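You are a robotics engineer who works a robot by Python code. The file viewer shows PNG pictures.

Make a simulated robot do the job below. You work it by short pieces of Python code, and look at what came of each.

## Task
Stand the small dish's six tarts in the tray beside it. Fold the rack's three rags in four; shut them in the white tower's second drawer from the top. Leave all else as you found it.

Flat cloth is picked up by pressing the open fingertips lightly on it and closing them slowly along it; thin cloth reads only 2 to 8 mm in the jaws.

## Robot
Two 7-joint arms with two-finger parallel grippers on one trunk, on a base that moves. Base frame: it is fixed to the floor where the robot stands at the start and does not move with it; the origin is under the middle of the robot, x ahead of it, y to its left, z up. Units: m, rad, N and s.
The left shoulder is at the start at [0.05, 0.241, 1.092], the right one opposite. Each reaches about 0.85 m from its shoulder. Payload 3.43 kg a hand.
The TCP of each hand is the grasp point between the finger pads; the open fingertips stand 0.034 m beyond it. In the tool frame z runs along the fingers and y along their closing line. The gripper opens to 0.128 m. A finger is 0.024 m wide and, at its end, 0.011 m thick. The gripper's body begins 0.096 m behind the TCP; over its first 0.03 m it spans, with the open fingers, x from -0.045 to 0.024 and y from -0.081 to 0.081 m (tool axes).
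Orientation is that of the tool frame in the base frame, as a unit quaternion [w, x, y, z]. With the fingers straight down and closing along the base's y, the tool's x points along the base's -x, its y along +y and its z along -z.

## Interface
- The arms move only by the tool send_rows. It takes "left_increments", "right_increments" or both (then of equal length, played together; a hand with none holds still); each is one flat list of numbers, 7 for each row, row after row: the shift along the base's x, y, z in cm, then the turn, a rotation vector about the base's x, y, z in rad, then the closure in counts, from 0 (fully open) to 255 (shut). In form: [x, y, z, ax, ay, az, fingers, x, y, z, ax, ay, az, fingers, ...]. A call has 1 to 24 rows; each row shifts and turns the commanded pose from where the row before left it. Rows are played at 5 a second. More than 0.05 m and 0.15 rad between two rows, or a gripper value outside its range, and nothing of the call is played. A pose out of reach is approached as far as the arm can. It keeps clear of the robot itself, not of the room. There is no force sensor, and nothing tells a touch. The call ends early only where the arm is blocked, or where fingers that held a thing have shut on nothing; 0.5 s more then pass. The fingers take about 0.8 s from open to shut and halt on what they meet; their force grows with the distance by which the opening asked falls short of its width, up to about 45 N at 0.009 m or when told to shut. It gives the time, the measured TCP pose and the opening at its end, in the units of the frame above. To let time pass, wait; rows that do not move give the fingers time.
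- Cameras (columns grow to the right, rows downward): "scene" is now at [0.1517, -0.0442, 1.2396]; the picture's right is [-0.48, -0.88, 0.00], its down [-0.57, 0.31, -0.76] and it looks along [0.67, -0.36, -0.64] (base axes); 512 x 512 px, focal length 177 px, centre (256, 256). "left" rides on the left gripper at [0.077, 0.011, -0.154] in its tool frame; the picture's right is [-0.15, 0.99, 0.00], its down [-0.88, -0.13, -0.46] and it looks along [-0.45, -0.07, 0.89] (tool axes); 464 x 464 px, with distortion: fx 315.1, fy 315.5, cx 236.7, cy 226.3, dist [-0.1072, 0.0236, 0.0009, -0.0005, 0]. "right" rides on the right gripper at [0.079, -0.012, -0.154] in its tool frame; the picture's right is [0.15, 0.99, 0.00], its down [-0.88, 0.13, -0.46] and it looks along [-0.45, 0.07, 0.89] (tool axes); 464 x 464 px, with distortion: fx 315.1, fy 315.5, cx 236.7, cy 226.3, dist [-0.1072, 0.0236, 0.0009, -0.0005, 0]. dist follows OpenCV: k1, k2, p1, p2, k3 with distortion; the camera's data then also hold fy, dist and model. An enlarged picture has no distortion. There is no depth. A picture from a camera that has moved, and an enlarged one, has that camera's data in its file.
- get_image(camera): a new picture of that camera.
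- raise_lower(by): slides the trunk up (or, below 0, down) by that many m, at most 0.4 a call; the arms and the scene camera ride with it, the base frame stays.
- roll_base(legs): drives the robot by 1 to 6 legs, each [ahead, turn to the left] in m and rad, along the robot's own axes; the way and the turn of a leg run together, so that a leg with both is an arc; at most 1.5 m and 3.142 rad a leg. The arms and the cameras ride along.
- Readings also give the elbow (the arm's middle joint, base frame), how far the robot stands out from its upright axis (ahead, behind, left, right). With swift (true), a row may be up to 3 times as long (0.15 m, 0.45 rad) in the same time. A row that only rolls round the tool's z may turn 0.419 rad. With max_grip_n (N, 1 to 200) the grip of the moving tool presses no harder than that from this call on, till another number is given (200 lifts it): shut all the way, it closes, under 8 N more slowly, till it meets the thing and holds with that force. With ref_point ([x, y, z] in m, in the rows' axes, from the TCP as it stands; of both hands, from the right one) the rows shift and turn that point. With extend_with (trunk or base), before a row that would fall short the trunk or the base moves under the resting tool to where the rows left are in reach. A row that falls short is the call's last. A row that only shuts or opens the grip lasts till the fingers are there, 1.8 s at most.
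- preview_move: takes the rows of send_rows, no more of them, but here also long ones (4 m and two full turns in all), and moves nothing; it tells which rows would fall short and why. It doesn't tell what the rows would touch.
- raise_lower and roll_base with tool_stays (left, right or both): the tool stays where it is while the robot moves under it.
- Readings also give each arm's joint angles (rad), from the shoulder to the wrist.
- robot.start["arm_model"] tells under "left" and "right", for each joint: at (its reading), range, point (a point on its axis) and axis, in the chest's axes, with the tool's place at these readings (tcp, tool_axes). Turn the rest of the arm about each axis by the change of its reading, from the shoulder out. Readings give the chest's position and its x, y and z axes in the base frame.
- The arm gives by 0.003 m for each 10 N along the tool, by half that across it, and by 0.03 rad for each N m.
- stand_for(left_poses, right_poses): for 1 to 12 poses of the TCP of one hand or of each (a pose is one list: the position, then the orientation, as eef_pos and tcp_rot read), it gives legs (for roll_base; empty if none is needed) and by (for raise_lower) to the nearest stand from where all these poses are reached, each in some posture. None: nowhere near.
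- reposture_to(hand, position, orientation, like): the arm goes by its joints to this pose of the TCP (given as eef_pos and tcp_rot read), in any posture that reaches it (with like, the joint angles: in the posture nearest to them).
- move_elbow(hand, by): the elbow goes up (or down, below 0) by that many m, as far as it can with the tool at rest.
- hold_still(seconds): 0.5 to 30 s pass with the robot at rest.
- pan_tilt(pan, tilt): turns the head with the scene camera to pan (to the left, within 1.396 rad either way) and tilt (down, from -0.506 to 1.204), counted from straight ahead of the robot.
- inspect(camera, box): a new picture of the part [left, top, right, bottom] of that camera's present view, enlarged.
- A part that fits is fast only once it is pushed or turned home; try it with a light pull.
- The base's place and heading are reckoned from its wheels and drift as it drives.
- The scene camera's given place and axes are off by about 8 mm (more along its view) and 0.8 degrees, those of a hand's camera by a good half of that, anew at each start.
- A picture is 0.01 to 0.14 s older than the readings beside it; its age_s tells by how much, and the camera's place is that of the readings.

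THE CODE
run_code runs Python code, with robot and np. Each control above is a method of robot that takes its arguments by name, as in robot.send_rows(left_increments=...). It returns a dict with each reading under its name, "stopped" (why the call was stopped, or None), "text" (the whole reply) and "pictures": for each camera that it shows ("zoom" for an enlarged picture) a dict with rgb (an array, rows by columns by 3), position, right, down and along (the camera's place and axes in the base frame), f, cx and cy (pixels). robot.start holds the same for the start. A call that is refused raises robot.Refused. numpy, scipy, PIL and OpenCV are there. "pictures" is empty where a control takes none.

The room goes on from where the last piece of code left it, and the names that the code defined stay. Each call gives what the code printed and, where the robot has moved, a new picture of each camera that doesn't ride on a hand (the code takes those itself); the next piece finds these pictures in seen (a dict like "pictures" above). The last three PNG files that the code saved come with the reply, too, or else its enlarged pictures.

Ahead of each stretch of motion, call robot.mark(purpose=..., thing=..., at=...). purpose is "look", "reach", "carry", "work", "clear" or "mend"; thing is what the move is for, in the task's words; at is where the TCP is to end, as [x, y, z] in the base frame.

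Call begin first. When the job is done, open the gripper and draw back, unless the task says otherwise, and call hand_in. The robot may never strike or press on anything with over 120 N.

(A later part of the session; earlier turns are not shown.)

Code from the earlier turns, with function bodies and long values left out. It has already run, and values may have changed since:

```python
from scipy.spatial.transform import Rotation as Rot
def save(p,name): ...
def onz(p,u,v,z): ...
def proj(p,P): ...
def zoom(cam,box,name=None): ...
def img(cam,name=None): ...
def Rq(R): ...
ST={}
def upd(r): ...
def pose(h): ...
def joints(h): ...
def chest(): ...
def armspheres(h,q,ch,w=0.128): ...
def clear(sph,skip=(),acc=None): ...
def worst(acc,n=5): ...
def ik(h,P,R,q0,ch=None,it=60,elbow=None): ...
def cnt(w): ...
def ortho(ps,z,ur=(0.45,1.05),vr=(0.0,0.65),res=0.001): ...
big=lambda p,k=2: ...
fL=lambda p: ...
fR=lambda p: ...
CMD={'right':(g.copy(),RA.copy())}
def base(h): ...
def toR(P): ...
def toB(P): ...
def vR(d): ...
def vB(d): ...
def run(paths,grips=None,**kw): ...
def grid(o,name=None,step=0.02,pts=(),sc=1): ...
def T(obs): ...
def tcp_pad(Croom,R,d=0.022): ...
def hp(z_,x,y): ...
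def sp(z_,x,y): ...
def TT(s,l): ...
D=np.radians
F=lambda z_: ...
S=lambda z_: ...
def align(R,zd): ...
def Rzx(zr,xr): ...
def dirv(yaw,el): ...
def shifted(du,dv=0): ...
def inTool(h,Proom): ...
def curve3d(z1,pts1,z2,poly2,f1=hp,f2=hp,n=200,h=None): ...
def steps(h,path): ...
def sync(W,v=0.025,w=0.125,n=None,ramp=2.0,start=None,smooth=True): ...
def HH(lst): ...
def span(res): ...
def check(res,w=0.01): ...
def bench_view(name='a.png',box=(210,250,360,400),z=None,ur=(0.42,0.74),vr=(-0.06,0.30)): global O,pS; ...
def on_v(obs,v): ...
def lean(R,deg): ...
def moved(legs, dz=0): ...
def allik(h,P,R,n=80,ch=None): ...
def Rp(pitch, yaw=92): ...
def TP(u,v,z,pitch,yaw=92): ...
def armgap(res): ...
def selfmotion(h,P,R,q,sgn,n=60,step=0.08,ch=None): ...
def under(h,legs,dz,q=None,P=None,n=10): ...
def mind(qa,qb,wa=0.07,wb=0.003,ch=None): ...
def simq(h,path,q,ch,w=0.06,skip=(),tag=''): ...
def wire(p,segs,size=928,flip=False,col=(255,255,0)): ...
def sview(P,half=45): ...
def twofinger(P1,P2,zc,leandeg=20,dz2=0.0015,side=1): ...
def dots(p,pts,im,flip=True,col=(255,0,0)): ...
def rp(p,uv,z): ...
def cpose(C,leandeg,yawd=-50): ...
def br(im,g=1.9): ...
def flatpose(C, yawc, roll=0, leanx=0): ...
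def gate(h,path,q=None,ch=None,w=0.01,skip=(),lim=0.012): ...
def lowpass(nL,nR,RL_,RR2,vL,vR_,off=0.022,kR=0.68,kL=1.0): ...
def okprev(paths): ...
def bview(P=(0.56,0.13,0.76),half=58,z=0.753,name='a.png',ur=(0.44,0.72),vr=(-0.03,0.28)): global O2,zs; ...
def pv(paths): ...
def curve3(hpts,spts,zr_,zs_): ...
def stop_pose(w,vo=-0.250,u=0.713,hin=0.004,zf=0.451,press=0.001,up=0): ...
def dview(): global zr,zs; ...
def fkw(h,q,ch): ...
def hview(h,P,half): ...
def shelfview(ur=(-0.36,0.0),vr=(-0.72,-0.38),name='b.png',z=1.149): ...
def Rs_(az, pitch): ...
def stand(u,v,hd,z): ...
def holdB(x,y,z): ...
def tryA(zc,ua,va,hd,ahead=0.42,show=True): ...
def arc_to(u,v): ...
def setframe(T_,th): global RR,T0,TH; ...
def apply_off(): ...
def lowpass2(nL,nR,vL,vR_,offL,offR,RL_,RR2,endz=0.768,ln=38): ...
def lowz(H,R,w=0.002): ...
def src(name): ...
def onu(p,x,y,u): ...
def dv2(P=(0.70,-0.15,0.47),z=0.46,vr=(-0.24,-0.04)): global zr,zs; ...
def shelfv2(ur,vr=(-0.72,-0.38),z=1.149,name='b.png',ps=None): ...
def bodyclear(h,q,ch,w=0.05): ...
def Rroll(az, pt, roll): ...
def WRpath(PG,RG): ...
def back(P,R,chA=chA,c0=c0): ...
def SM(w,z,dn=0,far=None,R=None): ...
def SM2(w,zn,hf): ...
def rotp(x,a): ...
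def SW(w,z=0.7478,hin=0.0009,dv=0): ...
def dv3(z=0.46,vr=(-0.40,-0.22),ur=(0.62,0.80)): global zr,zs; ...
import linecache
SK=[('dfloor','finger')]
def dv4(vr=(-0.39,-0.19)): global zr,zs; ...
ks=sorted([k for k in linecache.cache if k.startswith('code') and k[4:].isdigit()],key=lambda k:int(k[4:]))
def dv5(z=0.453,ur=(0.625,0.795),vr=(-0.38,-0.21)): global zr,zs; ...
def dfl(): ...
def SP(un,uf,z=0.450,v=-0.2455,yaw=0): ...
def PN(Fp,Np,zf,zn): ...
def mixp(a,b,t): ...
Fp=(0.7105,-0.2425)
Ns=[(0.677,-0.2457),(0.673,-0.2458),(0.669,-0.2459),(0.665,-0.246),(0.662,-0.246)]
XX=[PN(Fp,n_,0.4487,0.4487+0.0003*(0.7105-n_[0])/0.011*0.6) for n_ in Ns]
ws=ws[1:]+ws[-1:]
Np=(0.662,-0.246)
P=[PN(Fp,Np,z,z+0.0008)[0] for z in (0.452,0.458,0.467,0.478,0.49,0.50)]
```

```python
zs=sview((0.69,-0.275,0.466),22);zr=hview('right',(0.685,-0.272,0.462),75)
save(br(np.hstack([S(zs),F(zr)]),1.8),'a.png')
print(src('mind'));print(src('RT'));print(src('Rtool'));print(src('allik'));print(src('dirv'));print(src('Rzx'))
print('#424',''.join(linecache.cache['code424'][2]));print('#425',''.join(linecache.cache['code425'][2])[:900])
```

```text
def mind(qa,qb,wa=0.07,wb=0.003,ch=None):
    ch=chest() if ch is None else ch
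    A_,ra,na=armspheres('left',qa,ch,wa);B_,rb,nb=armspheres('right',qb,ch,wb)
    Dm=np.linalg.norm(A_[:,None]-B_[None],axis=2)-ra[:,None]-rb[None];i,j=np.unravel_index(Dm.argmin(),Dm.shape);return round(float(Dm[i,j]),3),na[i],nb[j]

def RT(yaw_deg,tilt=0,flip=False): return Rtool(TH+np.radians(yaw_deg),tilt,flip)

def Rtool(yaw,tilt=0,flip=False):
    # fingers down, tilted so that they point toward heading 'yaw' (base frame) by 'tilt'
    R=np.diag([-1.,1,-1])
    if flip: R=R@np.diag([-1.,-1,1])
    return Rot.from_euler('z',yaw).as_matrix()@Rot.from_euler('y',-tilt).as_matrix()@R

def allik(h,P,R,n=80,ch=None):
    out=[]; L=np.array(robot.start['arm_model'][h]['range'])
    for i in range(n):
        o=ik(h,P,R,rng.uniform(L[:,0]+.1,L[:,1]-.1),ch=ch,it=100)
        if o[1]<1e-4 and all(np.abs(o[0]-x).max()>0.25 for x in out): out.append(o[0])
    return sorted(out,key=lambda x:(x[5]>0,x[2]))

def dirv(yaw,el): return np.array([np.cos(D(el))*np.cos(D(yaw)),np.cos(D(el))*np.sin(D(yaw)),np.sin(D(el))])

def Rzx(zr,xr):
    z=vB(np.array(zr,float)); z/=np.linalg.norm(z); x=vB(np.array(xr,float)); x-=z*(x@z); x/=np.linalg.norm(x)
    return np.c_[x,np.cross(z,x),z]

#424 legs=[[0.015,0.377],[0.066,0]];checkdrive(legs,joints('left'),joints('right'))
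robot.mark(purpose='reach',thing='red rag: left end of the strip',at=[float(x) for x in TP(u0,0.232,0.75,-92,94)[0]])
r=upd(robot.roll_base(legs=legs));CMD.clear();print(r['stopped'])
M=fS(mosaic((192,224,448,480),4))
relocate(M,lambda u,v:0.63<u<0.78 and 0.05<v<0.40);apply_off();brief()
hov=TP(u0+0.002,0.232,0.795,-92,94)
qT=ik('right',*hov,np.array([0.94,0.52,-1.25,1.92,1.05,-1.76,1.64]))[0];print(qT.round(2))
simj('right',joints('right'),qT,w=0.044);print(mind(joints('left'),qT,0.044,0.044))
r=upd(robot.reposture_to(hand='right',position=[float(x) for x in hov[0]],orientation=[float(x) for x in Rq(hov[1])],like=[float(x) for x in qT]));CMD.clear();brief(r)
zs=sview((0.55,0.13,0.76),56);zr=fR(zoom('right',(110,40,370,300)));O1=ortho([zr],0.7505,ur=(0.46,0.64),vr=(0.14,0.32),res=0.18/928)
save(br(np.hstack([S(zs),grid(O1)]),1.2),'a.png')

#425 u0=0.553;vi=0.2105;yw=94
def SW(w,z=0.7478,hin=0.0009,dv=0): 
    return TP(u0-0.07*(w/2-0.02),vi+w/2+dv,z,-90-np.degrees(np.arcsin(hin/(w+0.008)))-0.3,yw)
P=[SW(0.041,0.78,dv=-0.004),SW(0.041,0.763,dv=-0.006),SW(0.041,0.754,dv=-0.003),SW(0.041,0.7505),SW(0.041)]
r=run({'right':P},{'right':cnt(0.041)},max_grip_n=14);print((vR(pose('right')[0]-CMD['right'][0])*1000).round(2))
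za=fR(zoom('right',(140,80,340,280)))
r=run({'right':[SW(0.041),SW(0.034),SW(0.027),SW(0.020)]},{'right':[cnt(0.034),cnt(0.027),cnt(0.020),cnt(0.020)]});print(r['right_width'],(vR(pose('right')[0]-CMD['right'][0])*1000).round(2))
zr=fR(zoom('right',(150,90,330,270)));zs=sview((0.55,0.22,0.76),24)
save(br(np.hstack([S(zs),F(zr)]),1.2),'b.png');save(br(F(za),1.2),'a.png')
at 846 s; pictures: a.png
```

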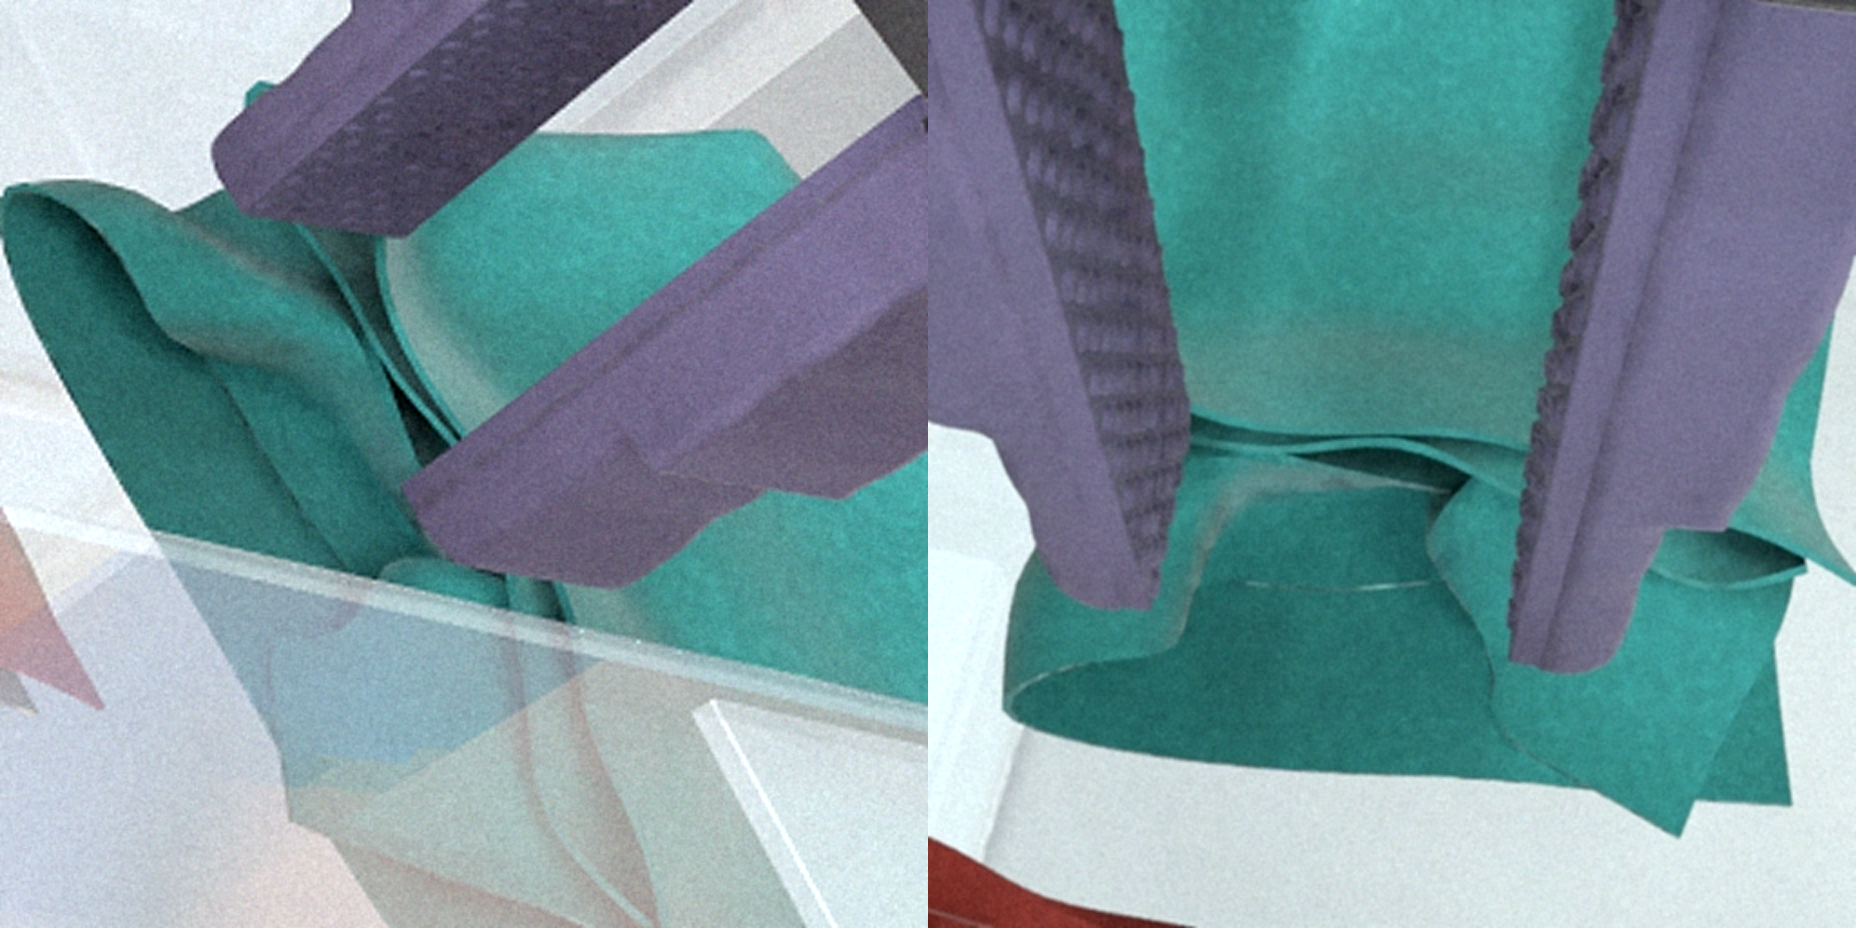

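```python
print('L4');curve3([(1210,415),(1270,428),(1350,432),(1430,433),(1500,440)],[(380,240),(384,290),(405,360),(435,410),(462,440),(500,490),(530,540),(560,595)],zr,zs)
print('L3');curve3([(1210,448),(1290,447),(1380,441),(1440,455),(1490,477)],[(305,230),(335,275),(370,335),(410,395),(455,443),(490,500),(510,580)],zr,zs)
print('ridge');curve3([(1290,456),(1350,468),(1400,480),(1445,492)],[(355,325),(378,355),(395,400),(410,455),(425,510),(440,555)],zr,zs)
c0=chest();cH=(c0[0]+[0,0,0.22],c0[1])
def LP(u,v,z,lean_deg,az=90,roll=0):
    # left hand, fingertip centre at (u,v,z); body leans toward azimuth az; closing line across the lean; camera on the upper or lower side by roll
    zr_=-dirv(az,90-lean_deg);xr=dirv(az+roll,0)
    R=Rzx(zr_,xr);return (tcp_pad((u,v,z),R,0.034),R)
qR=ik('right',*TP(0.55,0.215,0.785,-78,90),np.array([0.94,0.52,-1.25,1.92,1.05,-1.76,1.64]),cH);print('R',qR[0].round(2),qR[1])
for ln,az,roll in [(30,90,0),(40,90,0),(30,110,0),(35,120,0),(35,90,90),(40,100,90),(35,120,90),(35,120,60)]:
    x=LP(0.505,0.25,0.752,ln,az,roll)
    q,e,pts=ik('left',*x,joints('left'),cH,it=200)
    print(ln,az,roll,q.round(2),round(e,4),worst(clear(armspheres('left',q,cH,0.0),[('bench','finger')]),2),mind(q,qR[0],0.0,0.003,cH))
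```

```text
L4
(1210, 415) [388. 304.] (array([ 0.707, -0.264,  0.482]), array([0., 0.]))
(1270, 428) [409. 367.] (array([ 0.7  , -0.266,  0.477]), array([0., 0.]))
(1350, 432) [458. 436.] (array([ 0.69 , -0.267,  0.478]), array([0., 0.]))
(1430, 433) [511. 509.] (array([ 0.68 , -0.27 ,  0.478]), array([0., 0.]))
(1500, 440) [552. 580.] (array([ 0.671, -0.271,  0.476]), array([0., 0.]))
L3
(1210, 448) [357. 313.] (array([ 0.706, -0.261,  0.478]), array([0., 0.]))
(1290, 447) [406. 389.] (array([ 0.697, -0.265,  0.476]), array([0., 0.]))
(1380, 441) [470. 468.] (array([ 0.686, -0.268,  0.476]), array([0., 0.]))
(1440, 455) [496. 525.] (array([ 0.678, -0.268,  0.476]), array([0., 0.]))
(1490, 477) [509. 578.] (array([ 0.671, -0.267,  0.474]), array([0., 0.]))
ridge
(1290, 456) [394. 397.] (array([ 0.697, -0.265,  0.472]), array([0., 0.]))
(1350, 468) [415. 474.] (array([ 0.689, -0.268,  0.464]), array([0., 0.]))
(1400, 480) [434. 536.] (array([ 0.683, -0.27 ,  0.459]), array([0., 0.]))
(1445, 492) [440. 555.] (array([ 0.677, -0.267,  0.464]), array([0.001, 0.001]))
R [ 0.77  0.83 -1.17  2.12  1.02 -1.43  1.52] 4.819764551935647e-12
30 90 0 [ 0.68  0.28 -1.16  1.67  1.1  -1.32 -0.8 ] 0.0 [('heater', 'l.cam', 0.036), ('heater', 'l.fore', 0.042)] (0.029, 'l.body', 'r.body')
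40 90 0 [ 0.58  0.32 -1.05  1.63  1.23 -1.24 -0.99] 0.0 [('heater', 'l.fore', 0.014), ('heater', 'l.cam', 0.014)] (0.036, 'l.finger', 'r.finger')
30 110 0 [ 0.61  0.34 -1.2   1.84  0.87 -1.24 -0.35] 0.0 [('heater', 'l.cam', 0.048), ('heater', 'l.fore', 0.066)] (0.036, 'l.body', 'r.body')
35 120 0 [ 0.51  0.4  -1.18  1.92  0.73 -1.13 -0.18] 0.0 [('heater', 'l.cam', 0.078), ('heater', 'l.fore', 0.079)] (0.039, 'l.finger', 'r.finger')
35 90 90 [ 0.59  0.29 -1.06  1.65  1.13 -1.32  0.66] 0.0 [('heater', 'l.fore', 0.028), ('heater', 'l.wrist', 0.047)] (0.008, 'l.body', 'r.body')
40 100 90 [ 0.48  0.35 -1.    1.75  1.08 -1.2   0.77] 0.0 [('heater', 'l.wrist', 0.027), ('heater', 'l.fore', 0.028)] (0.027, 'l.body', 'r.body')
35 120 90 [ 0.41  0.36 -1.07  1.92  0.7  -1.19  1.31] 0.0 [('bench', 'l.body', 0.066), ('heaterfoot', 'l.body', 0.075)] (0.022, 'l.body', 'r.body')
35 120 60 [ 0.44  0.37 -1.11  1.92  0.71 -1.17  0.9 ] 0.0 [('bench', 'l.body', 0.065), ('heater', 'l.body', 0.08)] (0.021, 'l.body', 'r.body')
at 846 s; pictures: none, as the robot has not moved
```

```python
def TPL(u,v,z,pitch,yaw,lu=0):
    R=Rot.from_rotvec(vB([0,1,0])*D(lu)).as_matrix()@Rp(pitch,yaw);return (tcp_pad((u,v,z),R,0.034),R)
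print(vR(TPL(0.686,-0.279,0.4645,-82,98,6)[1][:,2]))
W=[TPL(0.695,-0.262,0.508,-88,35,2),TPL(0.692,-0.275,0.503,-85,80,5),TPL(0.687,-0.278,0.485,-83,97,6),TPL(0.686,-0.279,0.4655,-82,98,6)]
rr=sync({'right':W},v=0.012,w=0.14);gate('right',rr['right'],w=0.04,skip=SK,lim=0.012);okprev(rr)
robot.mark(purpose='mend',thing='teal rag: take it by the upper edge to free the snag',at=[float(x) for x in W[-1][0]])
r=run(rr,{'right':cnt(0.04)},max_grip_n=20);dfl()
zs=sview((0.69,-0.275,0.466),22);zr=hview('right',(0.685,-0.275,0.462),75)
save(br(np.hstack([S(zs),F(zr)]),1.7),'a.png')
```

```text
[-0.1228  0.1378 -0.9828]
Traceback (most recent call last):
  File "code483", line 6, in <module>
    rr=sync({'right':W},v=0.012,w=0.14);gate('right',rr['right'],w=0.04,skip=SK,lim=0.012);okprev(rr)
  File "code146", line 6, in sync
    st={h:(start[h] if start and h in start else base(h)) for h in W}
                                                 ~~~~^^^
  File "code48", line 3, in base
    p,R=pose(h)
        ~~~~^^^
  File "code16", line 7, in pose
    def pose(h): return np.array(ST[h+'_eef_pos'],float),qR(ST[h+'_tcp_rot'])
                                                         ~~^^^^^^^^^^^^^^^^^^
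TypeError: 'tuple' object is not callable
at 846 s; pictures: none, as the robot has not moved
```

```python
qRfix=qR[0]
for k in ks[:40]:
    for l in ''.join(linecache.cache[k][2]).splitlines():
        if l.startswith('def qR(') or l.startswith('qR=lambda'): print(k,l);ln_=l
exec(ln_)
print(pose('right')[1].round(3))
rr=sync({'right':W},v=0.012,w=0.14);gate('right',rr['right'],w=0.04,skip=SK,lim=0.012);okprev(rr)
robot.mark(purpose='mend',thing='teal rag: take it by the upper edge to free the snag',at=[float(x) for x in W[-1][0]])
r=run(rr,{'right':cnt(0.04)},max_grip_n=20);dfl()
zs=sview((0.69,-0.275,0.466),22);zr=hview('right',(0.685,-0.275,0.462),75)
save(br(np.hstack([S(zs),F(zr)]),1.7),'a.png')
```

```text
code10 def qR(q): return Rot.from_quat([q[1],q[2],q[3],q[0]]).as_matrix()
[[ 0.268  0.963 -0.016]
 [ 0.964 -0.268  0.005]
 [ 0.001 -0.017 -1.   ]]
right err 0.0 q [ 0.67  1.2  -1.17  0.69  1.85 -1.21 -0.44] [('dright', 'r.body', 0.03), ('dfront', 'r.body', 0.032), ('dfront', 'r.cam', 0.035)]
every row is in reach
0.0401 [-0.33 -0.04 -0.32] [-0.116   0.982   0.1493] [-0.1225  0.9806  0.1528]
at 849 s; pictures: scene, a.png
```

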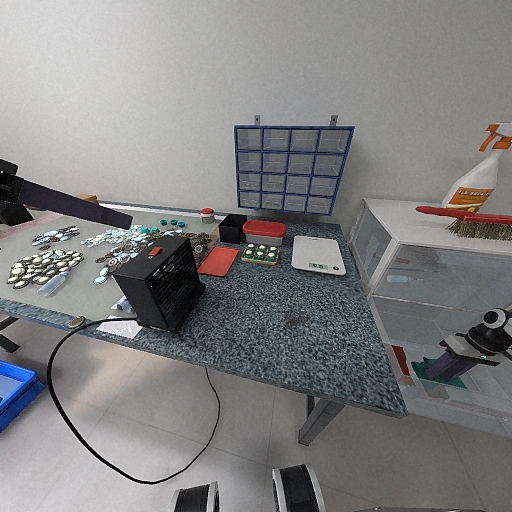

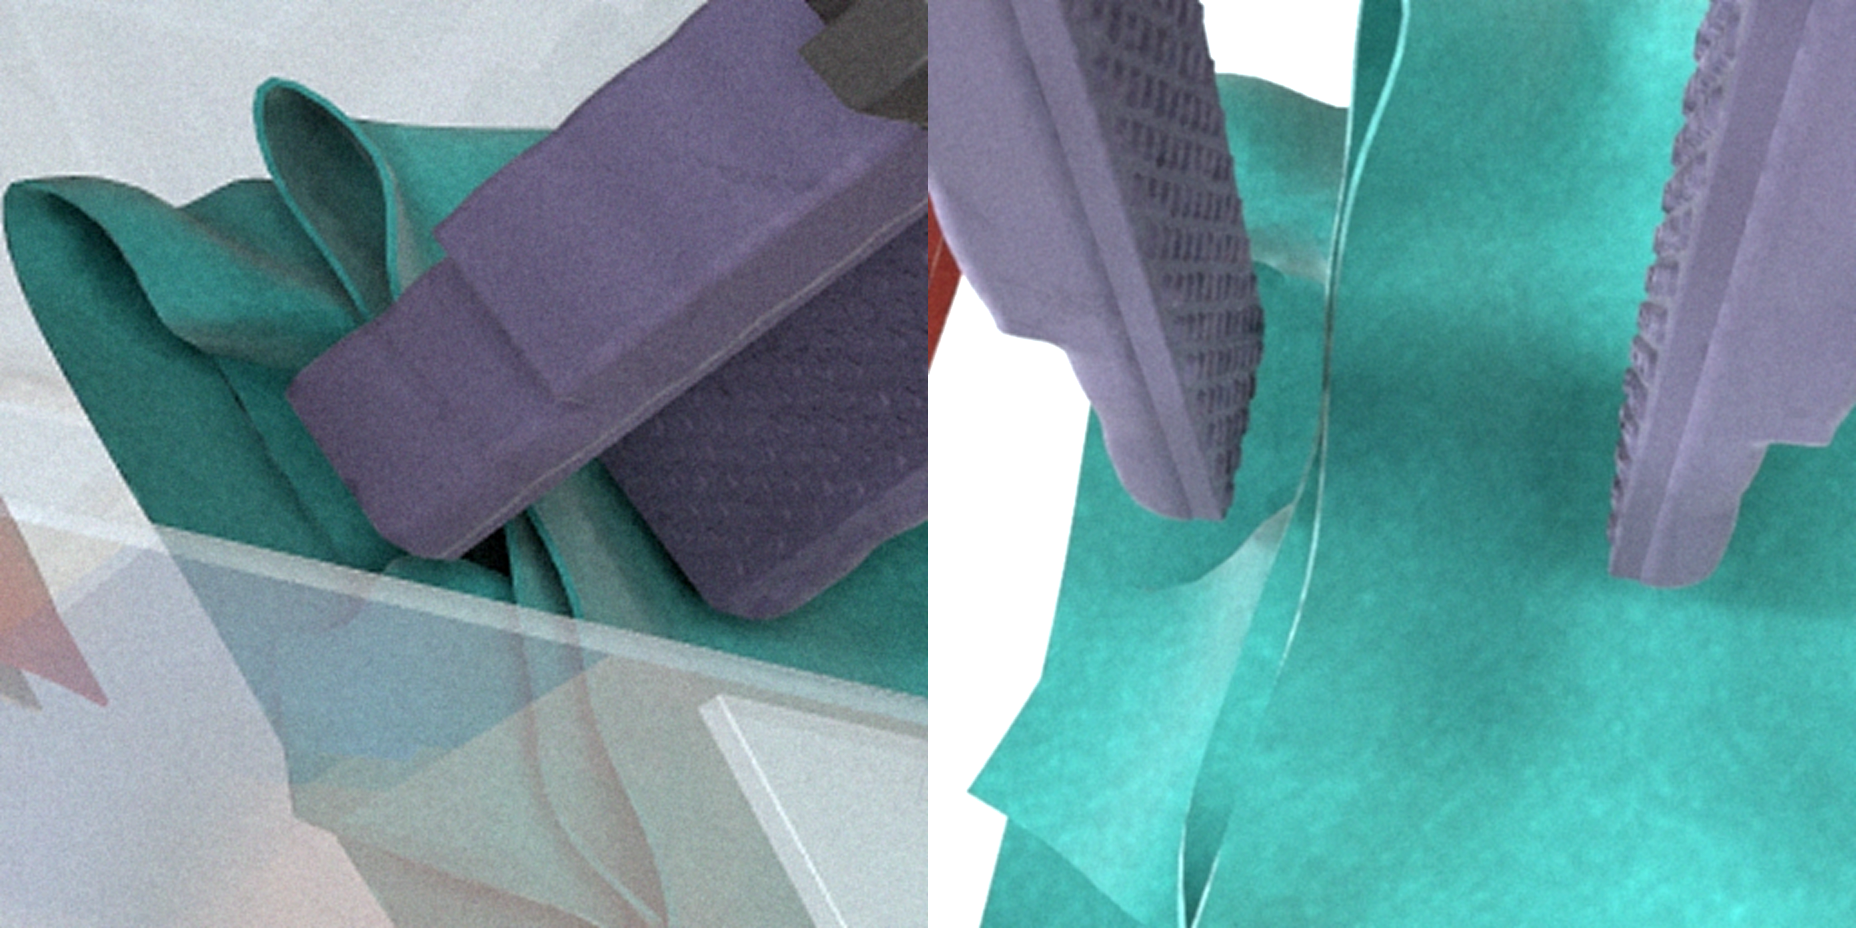

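```python
ws=[0.034,0.028,0.022,0.016,0.010,0.004,0,0]
zz=[0.4655,0.4655,0.4657,0.466,0.4665,0.467,0.4675,0.4675]
P=[TPL(0.686,-0.279,z,-82,98,6) for z in zz]
r=run({'right':P},{'right':[cnt(w) for w in ws]},max_grip_n=20);dfl()
if ST['right_width']>0.006: r=run({'right':[base('right')]},{'right':255});dfl()
zs=sview((0.69,-0.275,0.466),22);zr=hview('right',(0.685,-0.275,0.462),75)
save(br(np.hstack([S(zs),F(zr)]),1.7),'a.png')
```

```text
0.0031 [-0.36 -0.26  0.08] [-0.116   0.982   0.1493] [-0.1225  0.9806  0.1528]
at 858 s; pictures: scene, a.png
```

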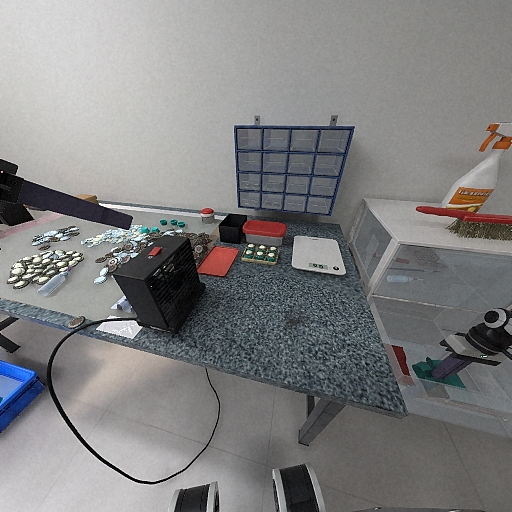

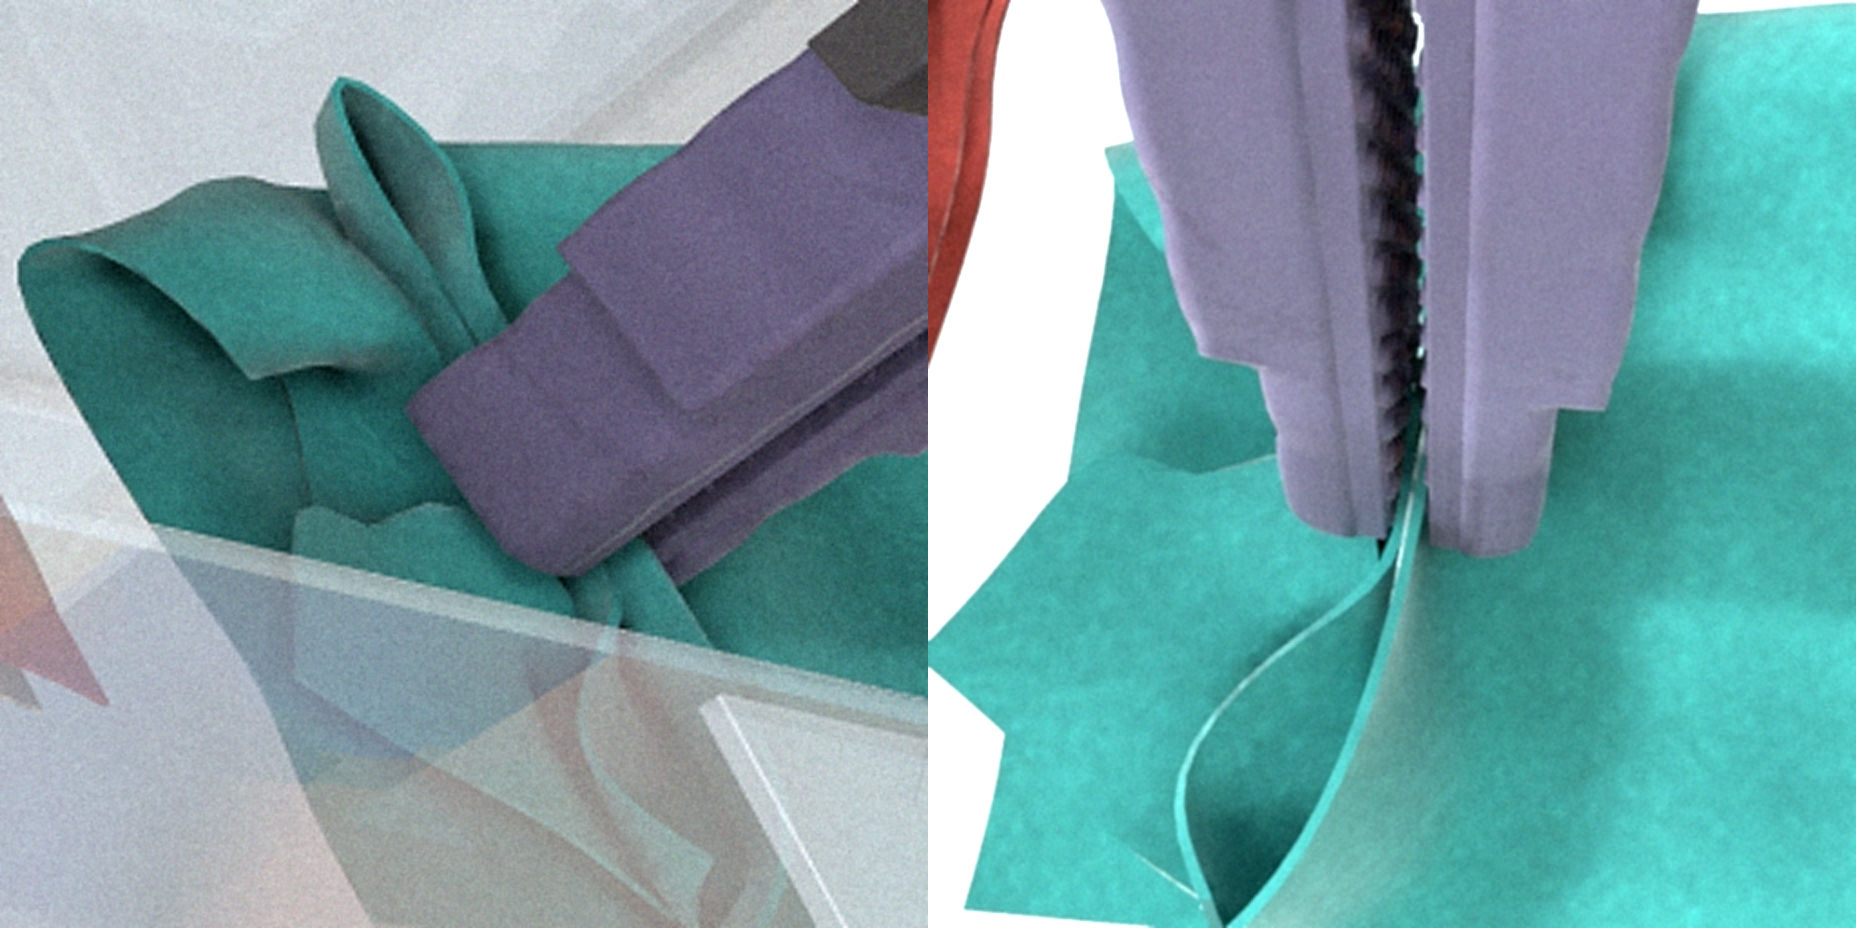

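```python
W=[TPL(0.690,-0.284,0.50,-84,96,5),TPL(0.697,-0.287,0.545,-86,93,2),TPL(0.702,-0.27,0.60,-86,90,0)]
rr=sync({'right':W},v=0.016,w=0.1);gate('right',rr['right'],w=0.004,skip=SK,lim=0.015);okprev(rr)
robot.mark(purpose='mend',thing='teal rag: carry it to the bench to free the snag',at=[float(x) for x in TP(0.55,0.22,0.79,-90,90)[0]])
r=run(rr);dfl()
zs=sview((0.70,-0.27,0.54),36);zr=fR(zoom('right',(90,40,390,340)))
save(br(np.hstack([S(zs),F(zr)]),1.5),'a.png')
```

```text
right err 0.0 q [ 0.83  1.57 -1.18  1.27  1.75 -1.24  0.01] [('dright', 'r.body', 0.03), ('dfront', 'r.cam', 0.034), ('tophandle', 'r.wrist', 0.039)]
every row is in reach
0.0031 [-0.16 -0.92  0.18] [0.0031 0.9976 0.0693] [-0.      0.9976  0.0698]
at 861 s; pictures: scene, a.png
```

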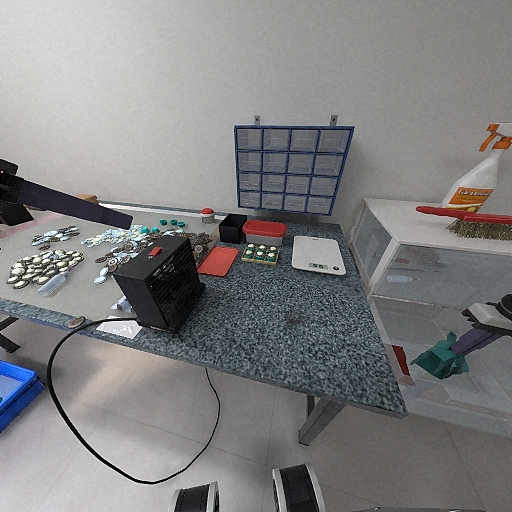

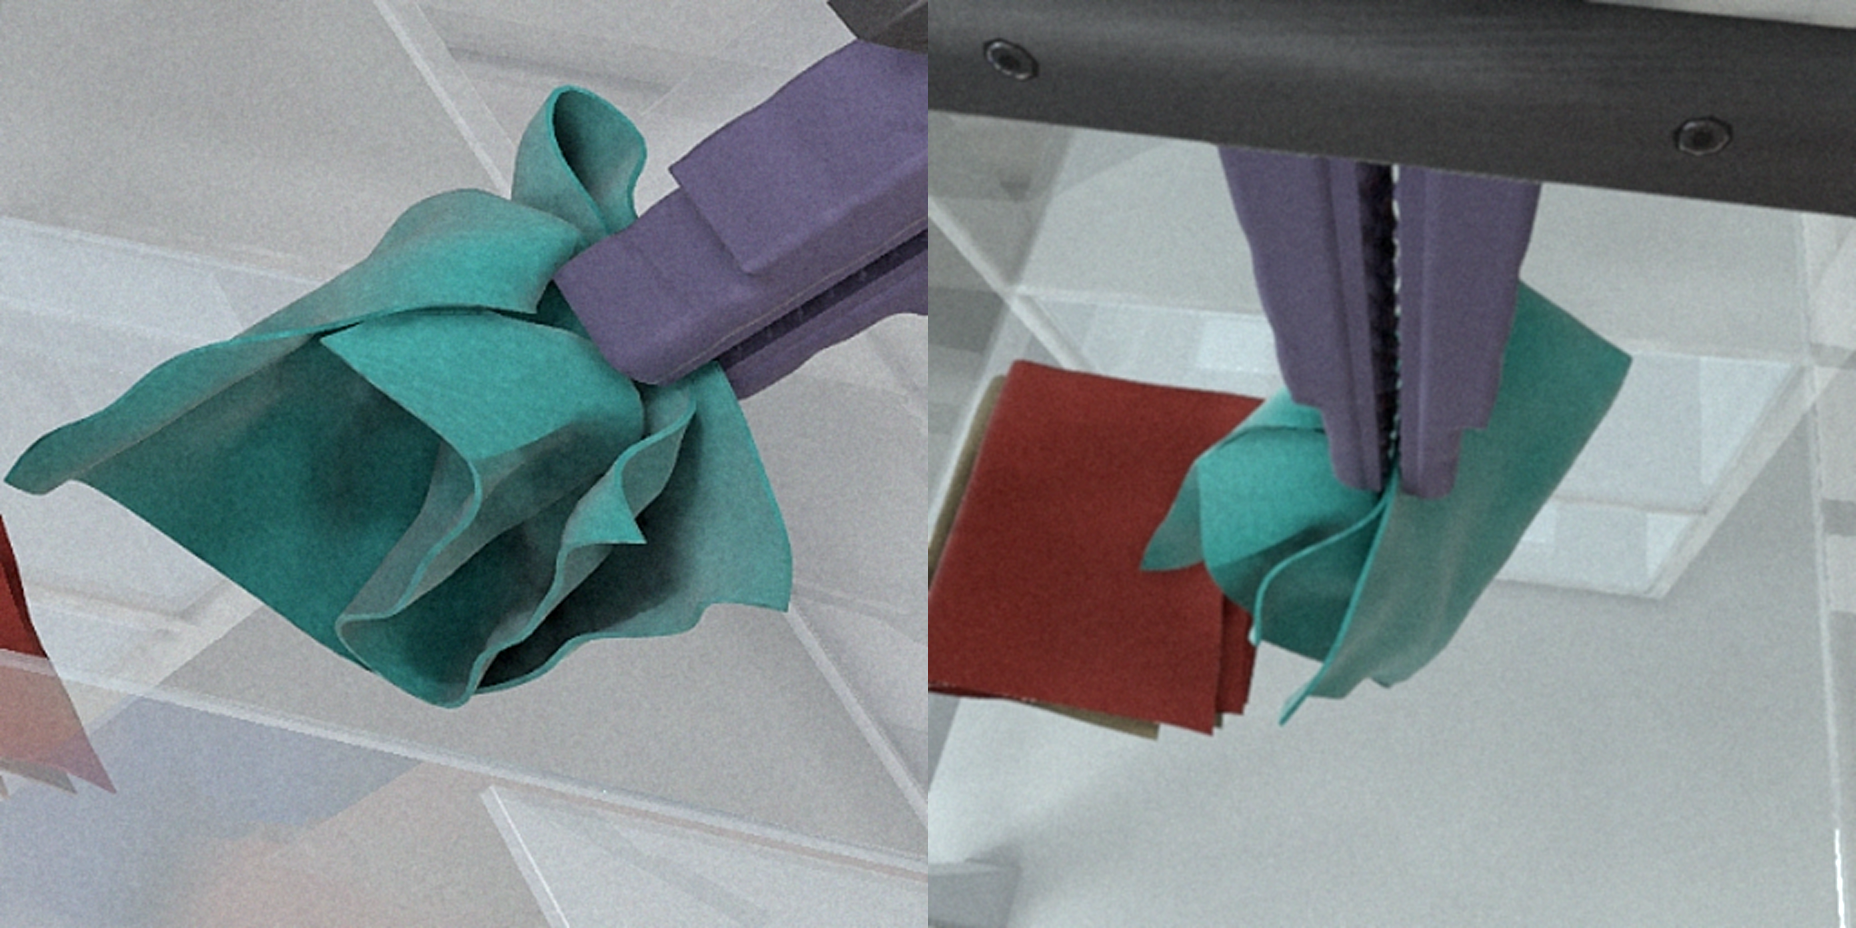

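```python
print('L1 corner',T([sp(zs,6,482),hp(zr,1141-928,569)]),'L4 corner',T([sp(zs,788,608),hp(zr,1280-928,723)]),'L3 corner',T([sp(zs,644,542),hp(zr,1252-928,641)]))
c=chest()
for k in np.linspace(0,0.22,8): print(worst(clear(armspheres('right',joints('right'),(c[0]+[0,0,k],c[1]),0.003)),1),end='')
cH=(c[0]+[0,0,0.22],c[1])
Wc=[TP(0.695,-0.235,0.875,-86,90),TP(0.655,-0.12,0.935,-86,90),TP(0.59,0.04,0.945,-88,90),TP(0.545,0.16,0.935,-90,90)]
r3=sync({'right':Wc},start={'right':(base('right')[0]+[0,0,0.22],base('right')[1])},v=0.028,w=0.1)
print();qe=simq('right',r3['right'],joints('right'),cH,0.004);print(mind(joints('left'),qe,0.044,0.003,cH),len(r3['right']))
```

```text
L1 corner (array([ 0.689, -0.181,  0.506]), array([0.0034, 0.0034])) L4 corner (array([ 0.64 , -0.258,  0.607]), array([0.0006, 0.0006])) L3 corner (array([ 0.655, -0.247,  0.597]), array([0., 0.]))
[('tophandle', 'r.wrist', 0.044)][('tophandle', 'r.wrist', 0.046)][('tophandle', 'r.wrist', 0.049)][('tophandle', 'r.body', 0.05)][('tophandle', 'r.body', 0.05)][('tophandle', 'r.body', 0.055)][('tophandle', 'r.body', 0.073)][('tophandle', 'r.finger', 0.083)]
 right err 0.0 q [ 1.12  0.82 -1.02  2.26  1.46 -1.92  1.7 ] elb [ 0.56 -0.12  1.1 ] [('post', 'r.fore', 0.082), ('post', 'r.upper', 0.082), ('tophandle', 'r.finger', 0.083), ('spray', 'r.wrist', 0.086)]
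(0.3, 'l.finger', 'r.body') 20
at 861 s; pictures: none, as the robot has not moved
```

```python
r=upd(robot.raise_lower(by=0.22));CMD.clear();print(r['stopped'],r['right_width'],ST['chest position'])
Wc=[TP(0.695,-0.235,0.875,-86,90),TP(0.655,-0.12,0.925,-86,92),TP(0.59,0.04,0.925,-88,98),TP(0.548,0.145,0.895,-90,105)]
rr=sync({'right':Wc},v=0.028,w=0.1);gate('right',rr['right'],w=0.004,lim=0.04);okprev(rr)
r=run(rr);dfl()
zs=sview((0.55,0.16,0.83),55);zr=fR(zoom('right',(90,40,390,340)))
save(br(np.hstack([S(zs),F(zr)]),1.3),'a.png')
```

```text
None 0.0031 [0.2126, 0.1429, 1.1941]
right err 0.0 q [ 1.05  0.9  -1.11  2.28  1.36 -1.8   1.36] [('post', 'r.fore', 0.082), ('post', 'r.upper', 0.082), ('tophandle', 'r.finger', 0.084)]
every row is in reach
0.0031 [0.12 0.19 0.3 ] [-0.2557  0.9668 -0.0017] [-0.2588  0.9659  0.    ]
at 870 s; pictures: scene, a.png
```

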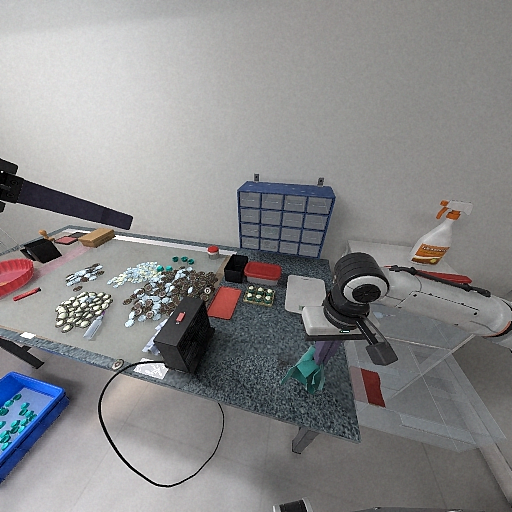

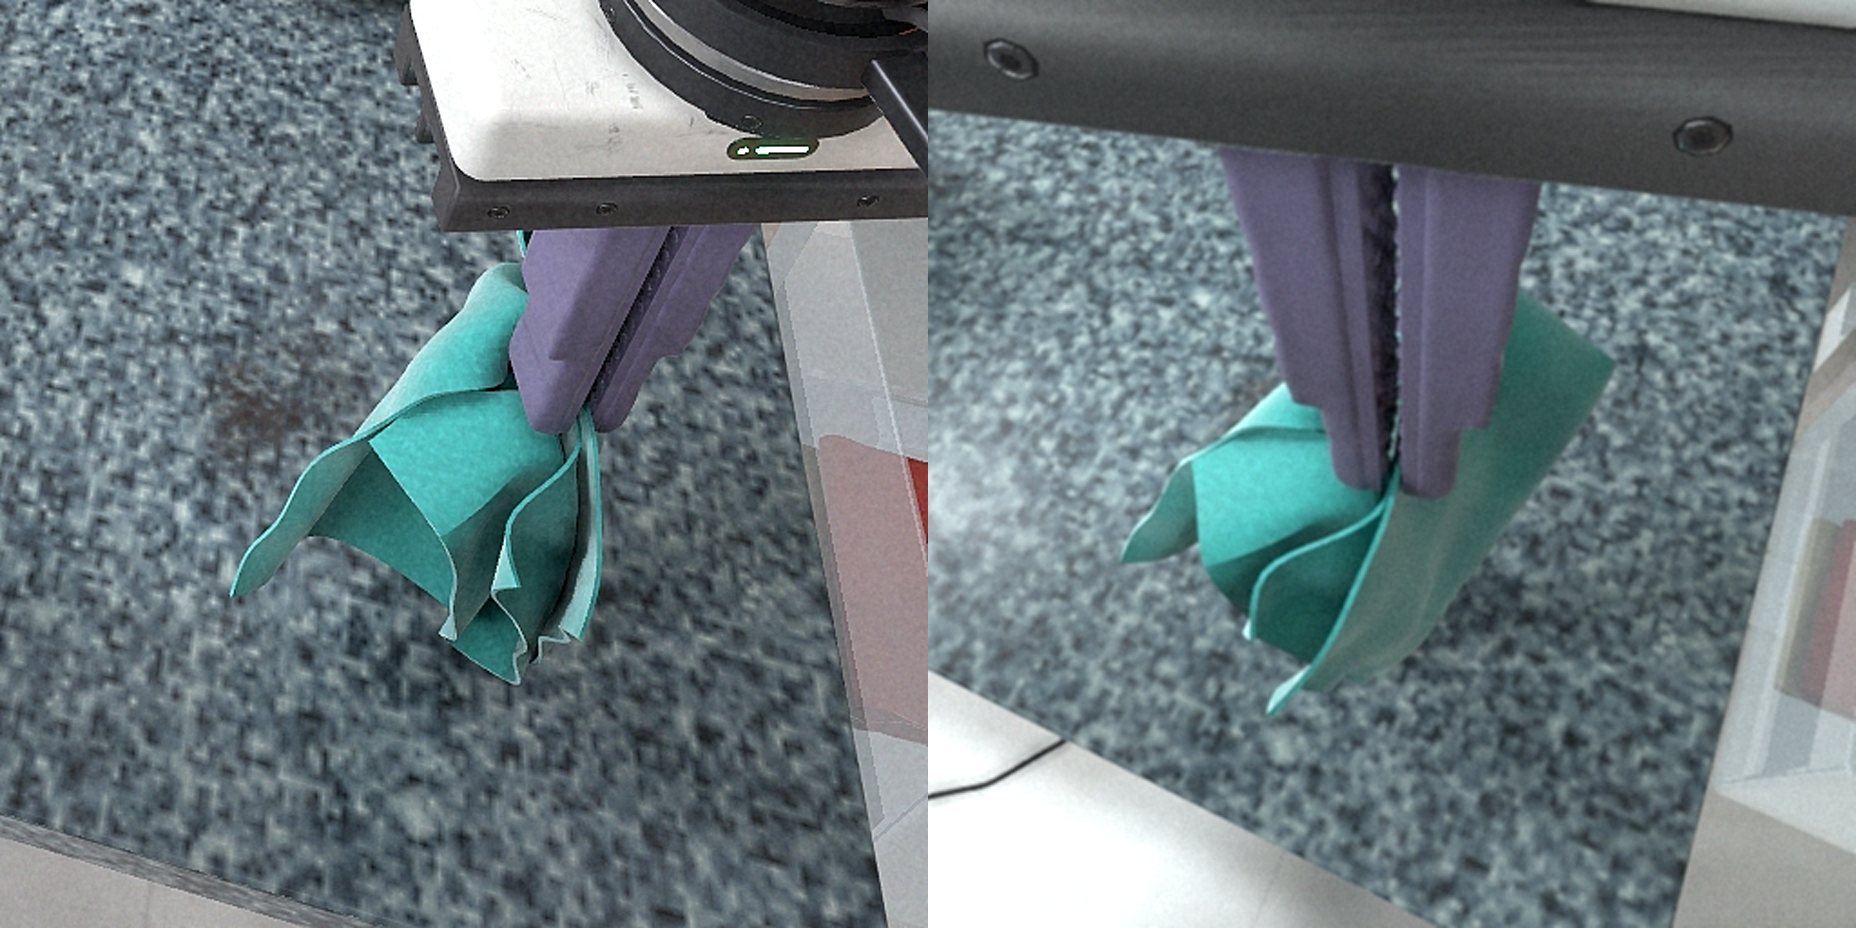

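```python
for nm,a,b in [('L1 corner',(232,595),(1121,563)),('L2 corner',(371,441),(1195,461)),('L3 corner',(518,588),(1250,638)),('L4 corner',(583,640),(1270,714)),('spine near',(517,684),(1330,690))]:
    print(nm,T([sp(zs,*a),hp(zr,b[0]-928,b[1])]))
for z_ in (0.78,0.80,0.82): print(z_,toR(onz(*hp(zr,1615-928,360),z_)).round(3),toR(onz(*sp(zs,517,684),z_)).round(3))
pl=fL(img('left'));print(proj(pl,toB(np.array([0.55,0.16,0.83]))))
save(big(pl)[::-1,::-1],'b.png')
```

```text
L1 corner (array([0.511, 0.226, 0.797]), array([0.0006, 0.0006]))
L2 corner (array([0.533, 0.195, 0.871]), array([0.0005, 0.0005]))
L3 corner (array([0.497, 0.158, 0.888]), array([0.0004, 0.0004]))
L4 corner (array([0.485, 0.145, 0.9  ]), array([0.0003, 0.0003]))
spine near (array([0.5  , 0.145, 0.82 ]), array([0.0001, 0.0001]))
0.78 [0.654 0.1   0.78 ] [0.514 0.136 0.78 ]
0.8 [0.642 0.101 0.8  ] [0.507 0.14  0.8  ]
0.82 [0.631 0.102 0.82 ] [0.5   0.145 0.82 ]
[[-26.4698  19.5059]]
at 870 s; pictures: b.png
```

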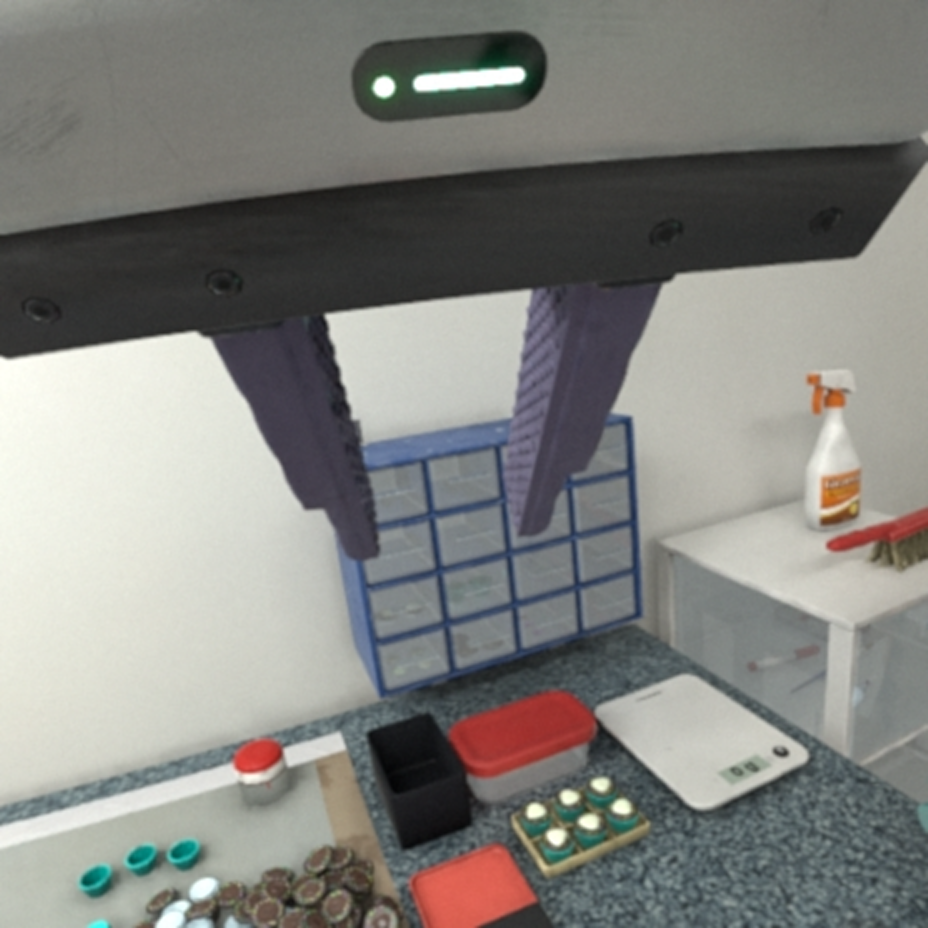

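```python
W=[TP(0.538,0.198,0.868,-90,112),TP(0.536,0.199,0.850,-90,116),TP(0.538,0.172,0.834,-90,120),TP(0.539,0.162,0.820,-90,119)]
rr=sync({'right':W},v=0.013,w=0.08);gate('right',rr['right'],w=0.004,lim=0.04);okprev(rr)
r=run(rr);dfl()
def bv(P=(0.55,0.19,0.78),half=42):
    global zs,zr
    zs=sview(P,half);zr=fR(zoom('right',(70,30,390,350)))
    save(br(np.hstack([S(zs),F(zr)]),1.25),'a.png')
bv()
```

```text
right err 0.0 q [ 0.96  0.85 -1.27  2.21  1.15 -1.66  1.13] [('bench', 'r.finger', 0.074), ('leg', 'r.finger', 0.112), ('bench', 'r.body', 0.204)]
every row is in reach
0.0031 [-0.26  0.55  0.7 ] [-0.4818  0.8763 -0.0025] [-0.4848  0.8746  0.    ]
at 873 s; pictures: scene, a.png
```

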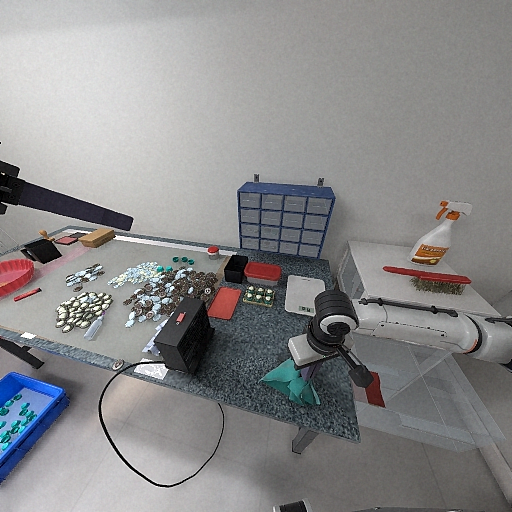

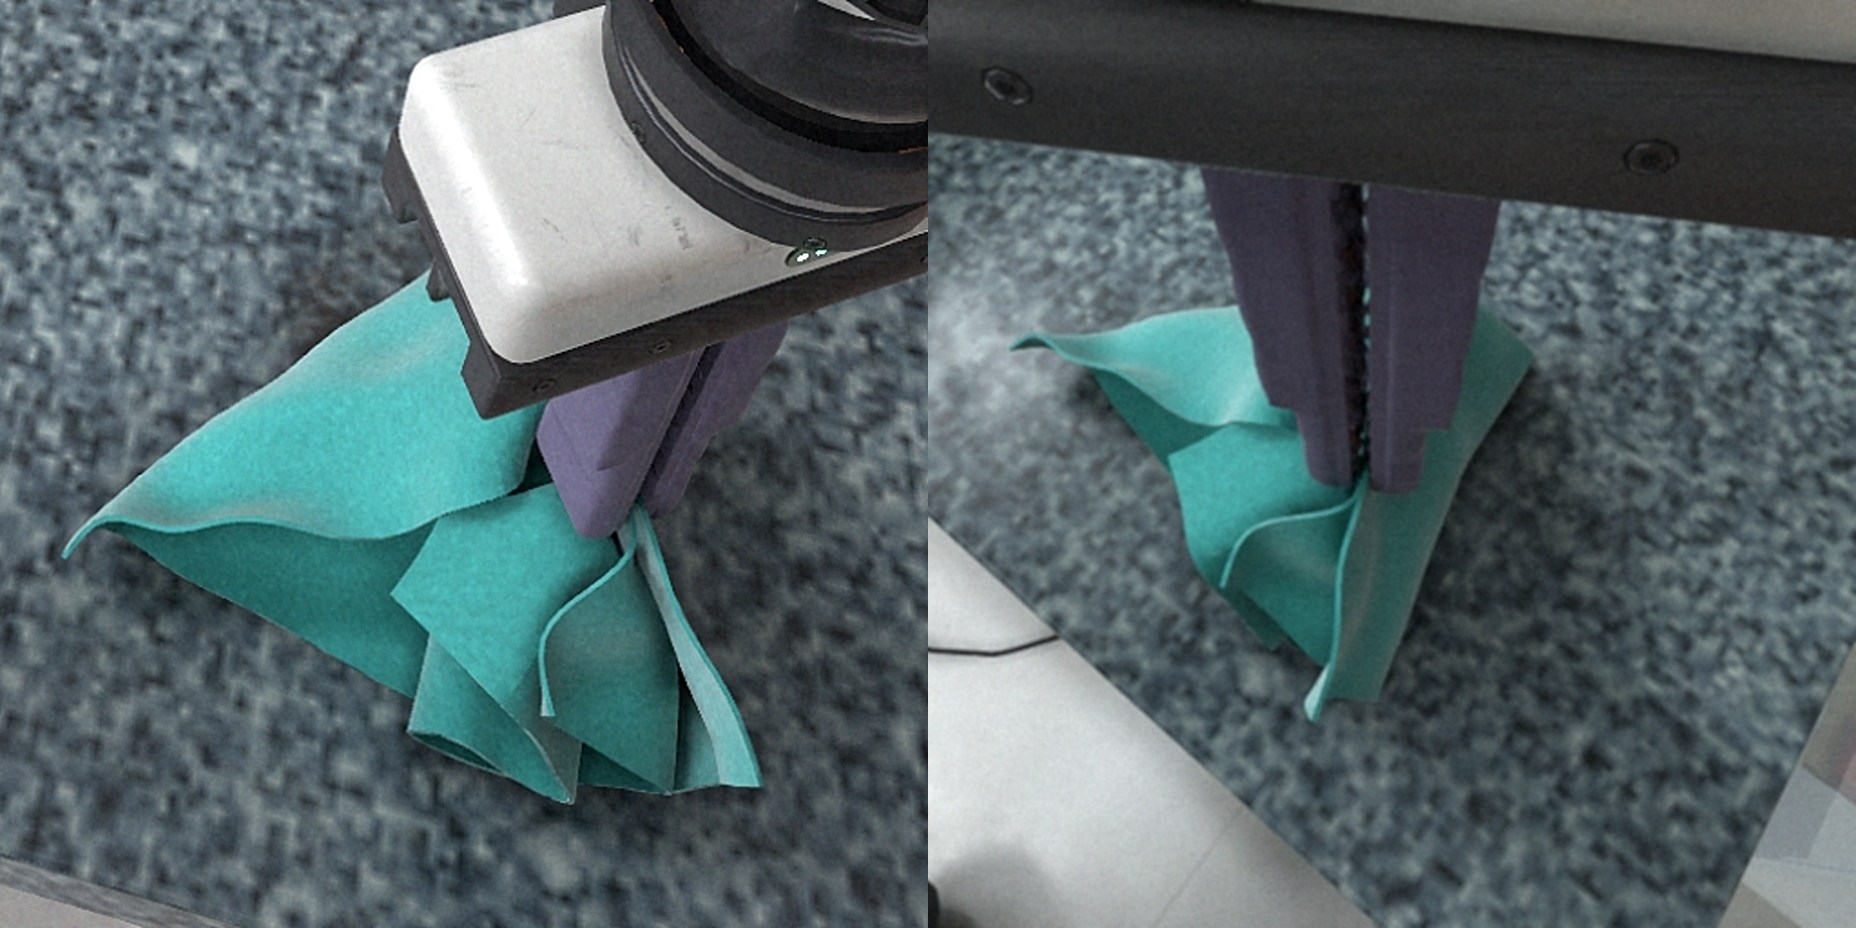

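```python
print('L1 corner',T([sp(zs,66,556),hp(zr,1011-928,349)]))
W=[TP(0.546,0.195,0.805,-88,107),TP(0.553,0.222,0.785,-85,97),TP(0.555,0.230,0.776,-83,94)]
rr=sync({'right':W},v=0.013,w=0.08);gate('right',rr['right'],w=0.004,lim=0.02);okprev(rr)
r=run(rr);dfl()
bv(P=(0.55,0.215,0.765),half=38)
O1=ortho([zr],0.756,ur=(0.46,0.66),vr=(0.11,0.31),res=0.2/928);save(br(grid(O1),1.25),'b.png')
```

```text
L1 corner (array([0.511, 0.287, 0.769]), array([0.0002, 0.0002]))
right err 0.0 q [ 0.89  0.71 -1.3   2.01  1.04 -1.49  1.5 ] [('bench', 'r.finger', 0.028), ('leg', 'r.finger', 0.112), ('bench', 'r.body', 0.149)]
every row is in reach
0.0031 [0.84 0.74 0.25] [-0.0671  0.9908  0.1177] [-0.0692  0.9901  0.1219]
at 875 s; pictures: scene, a.png, b.png
```

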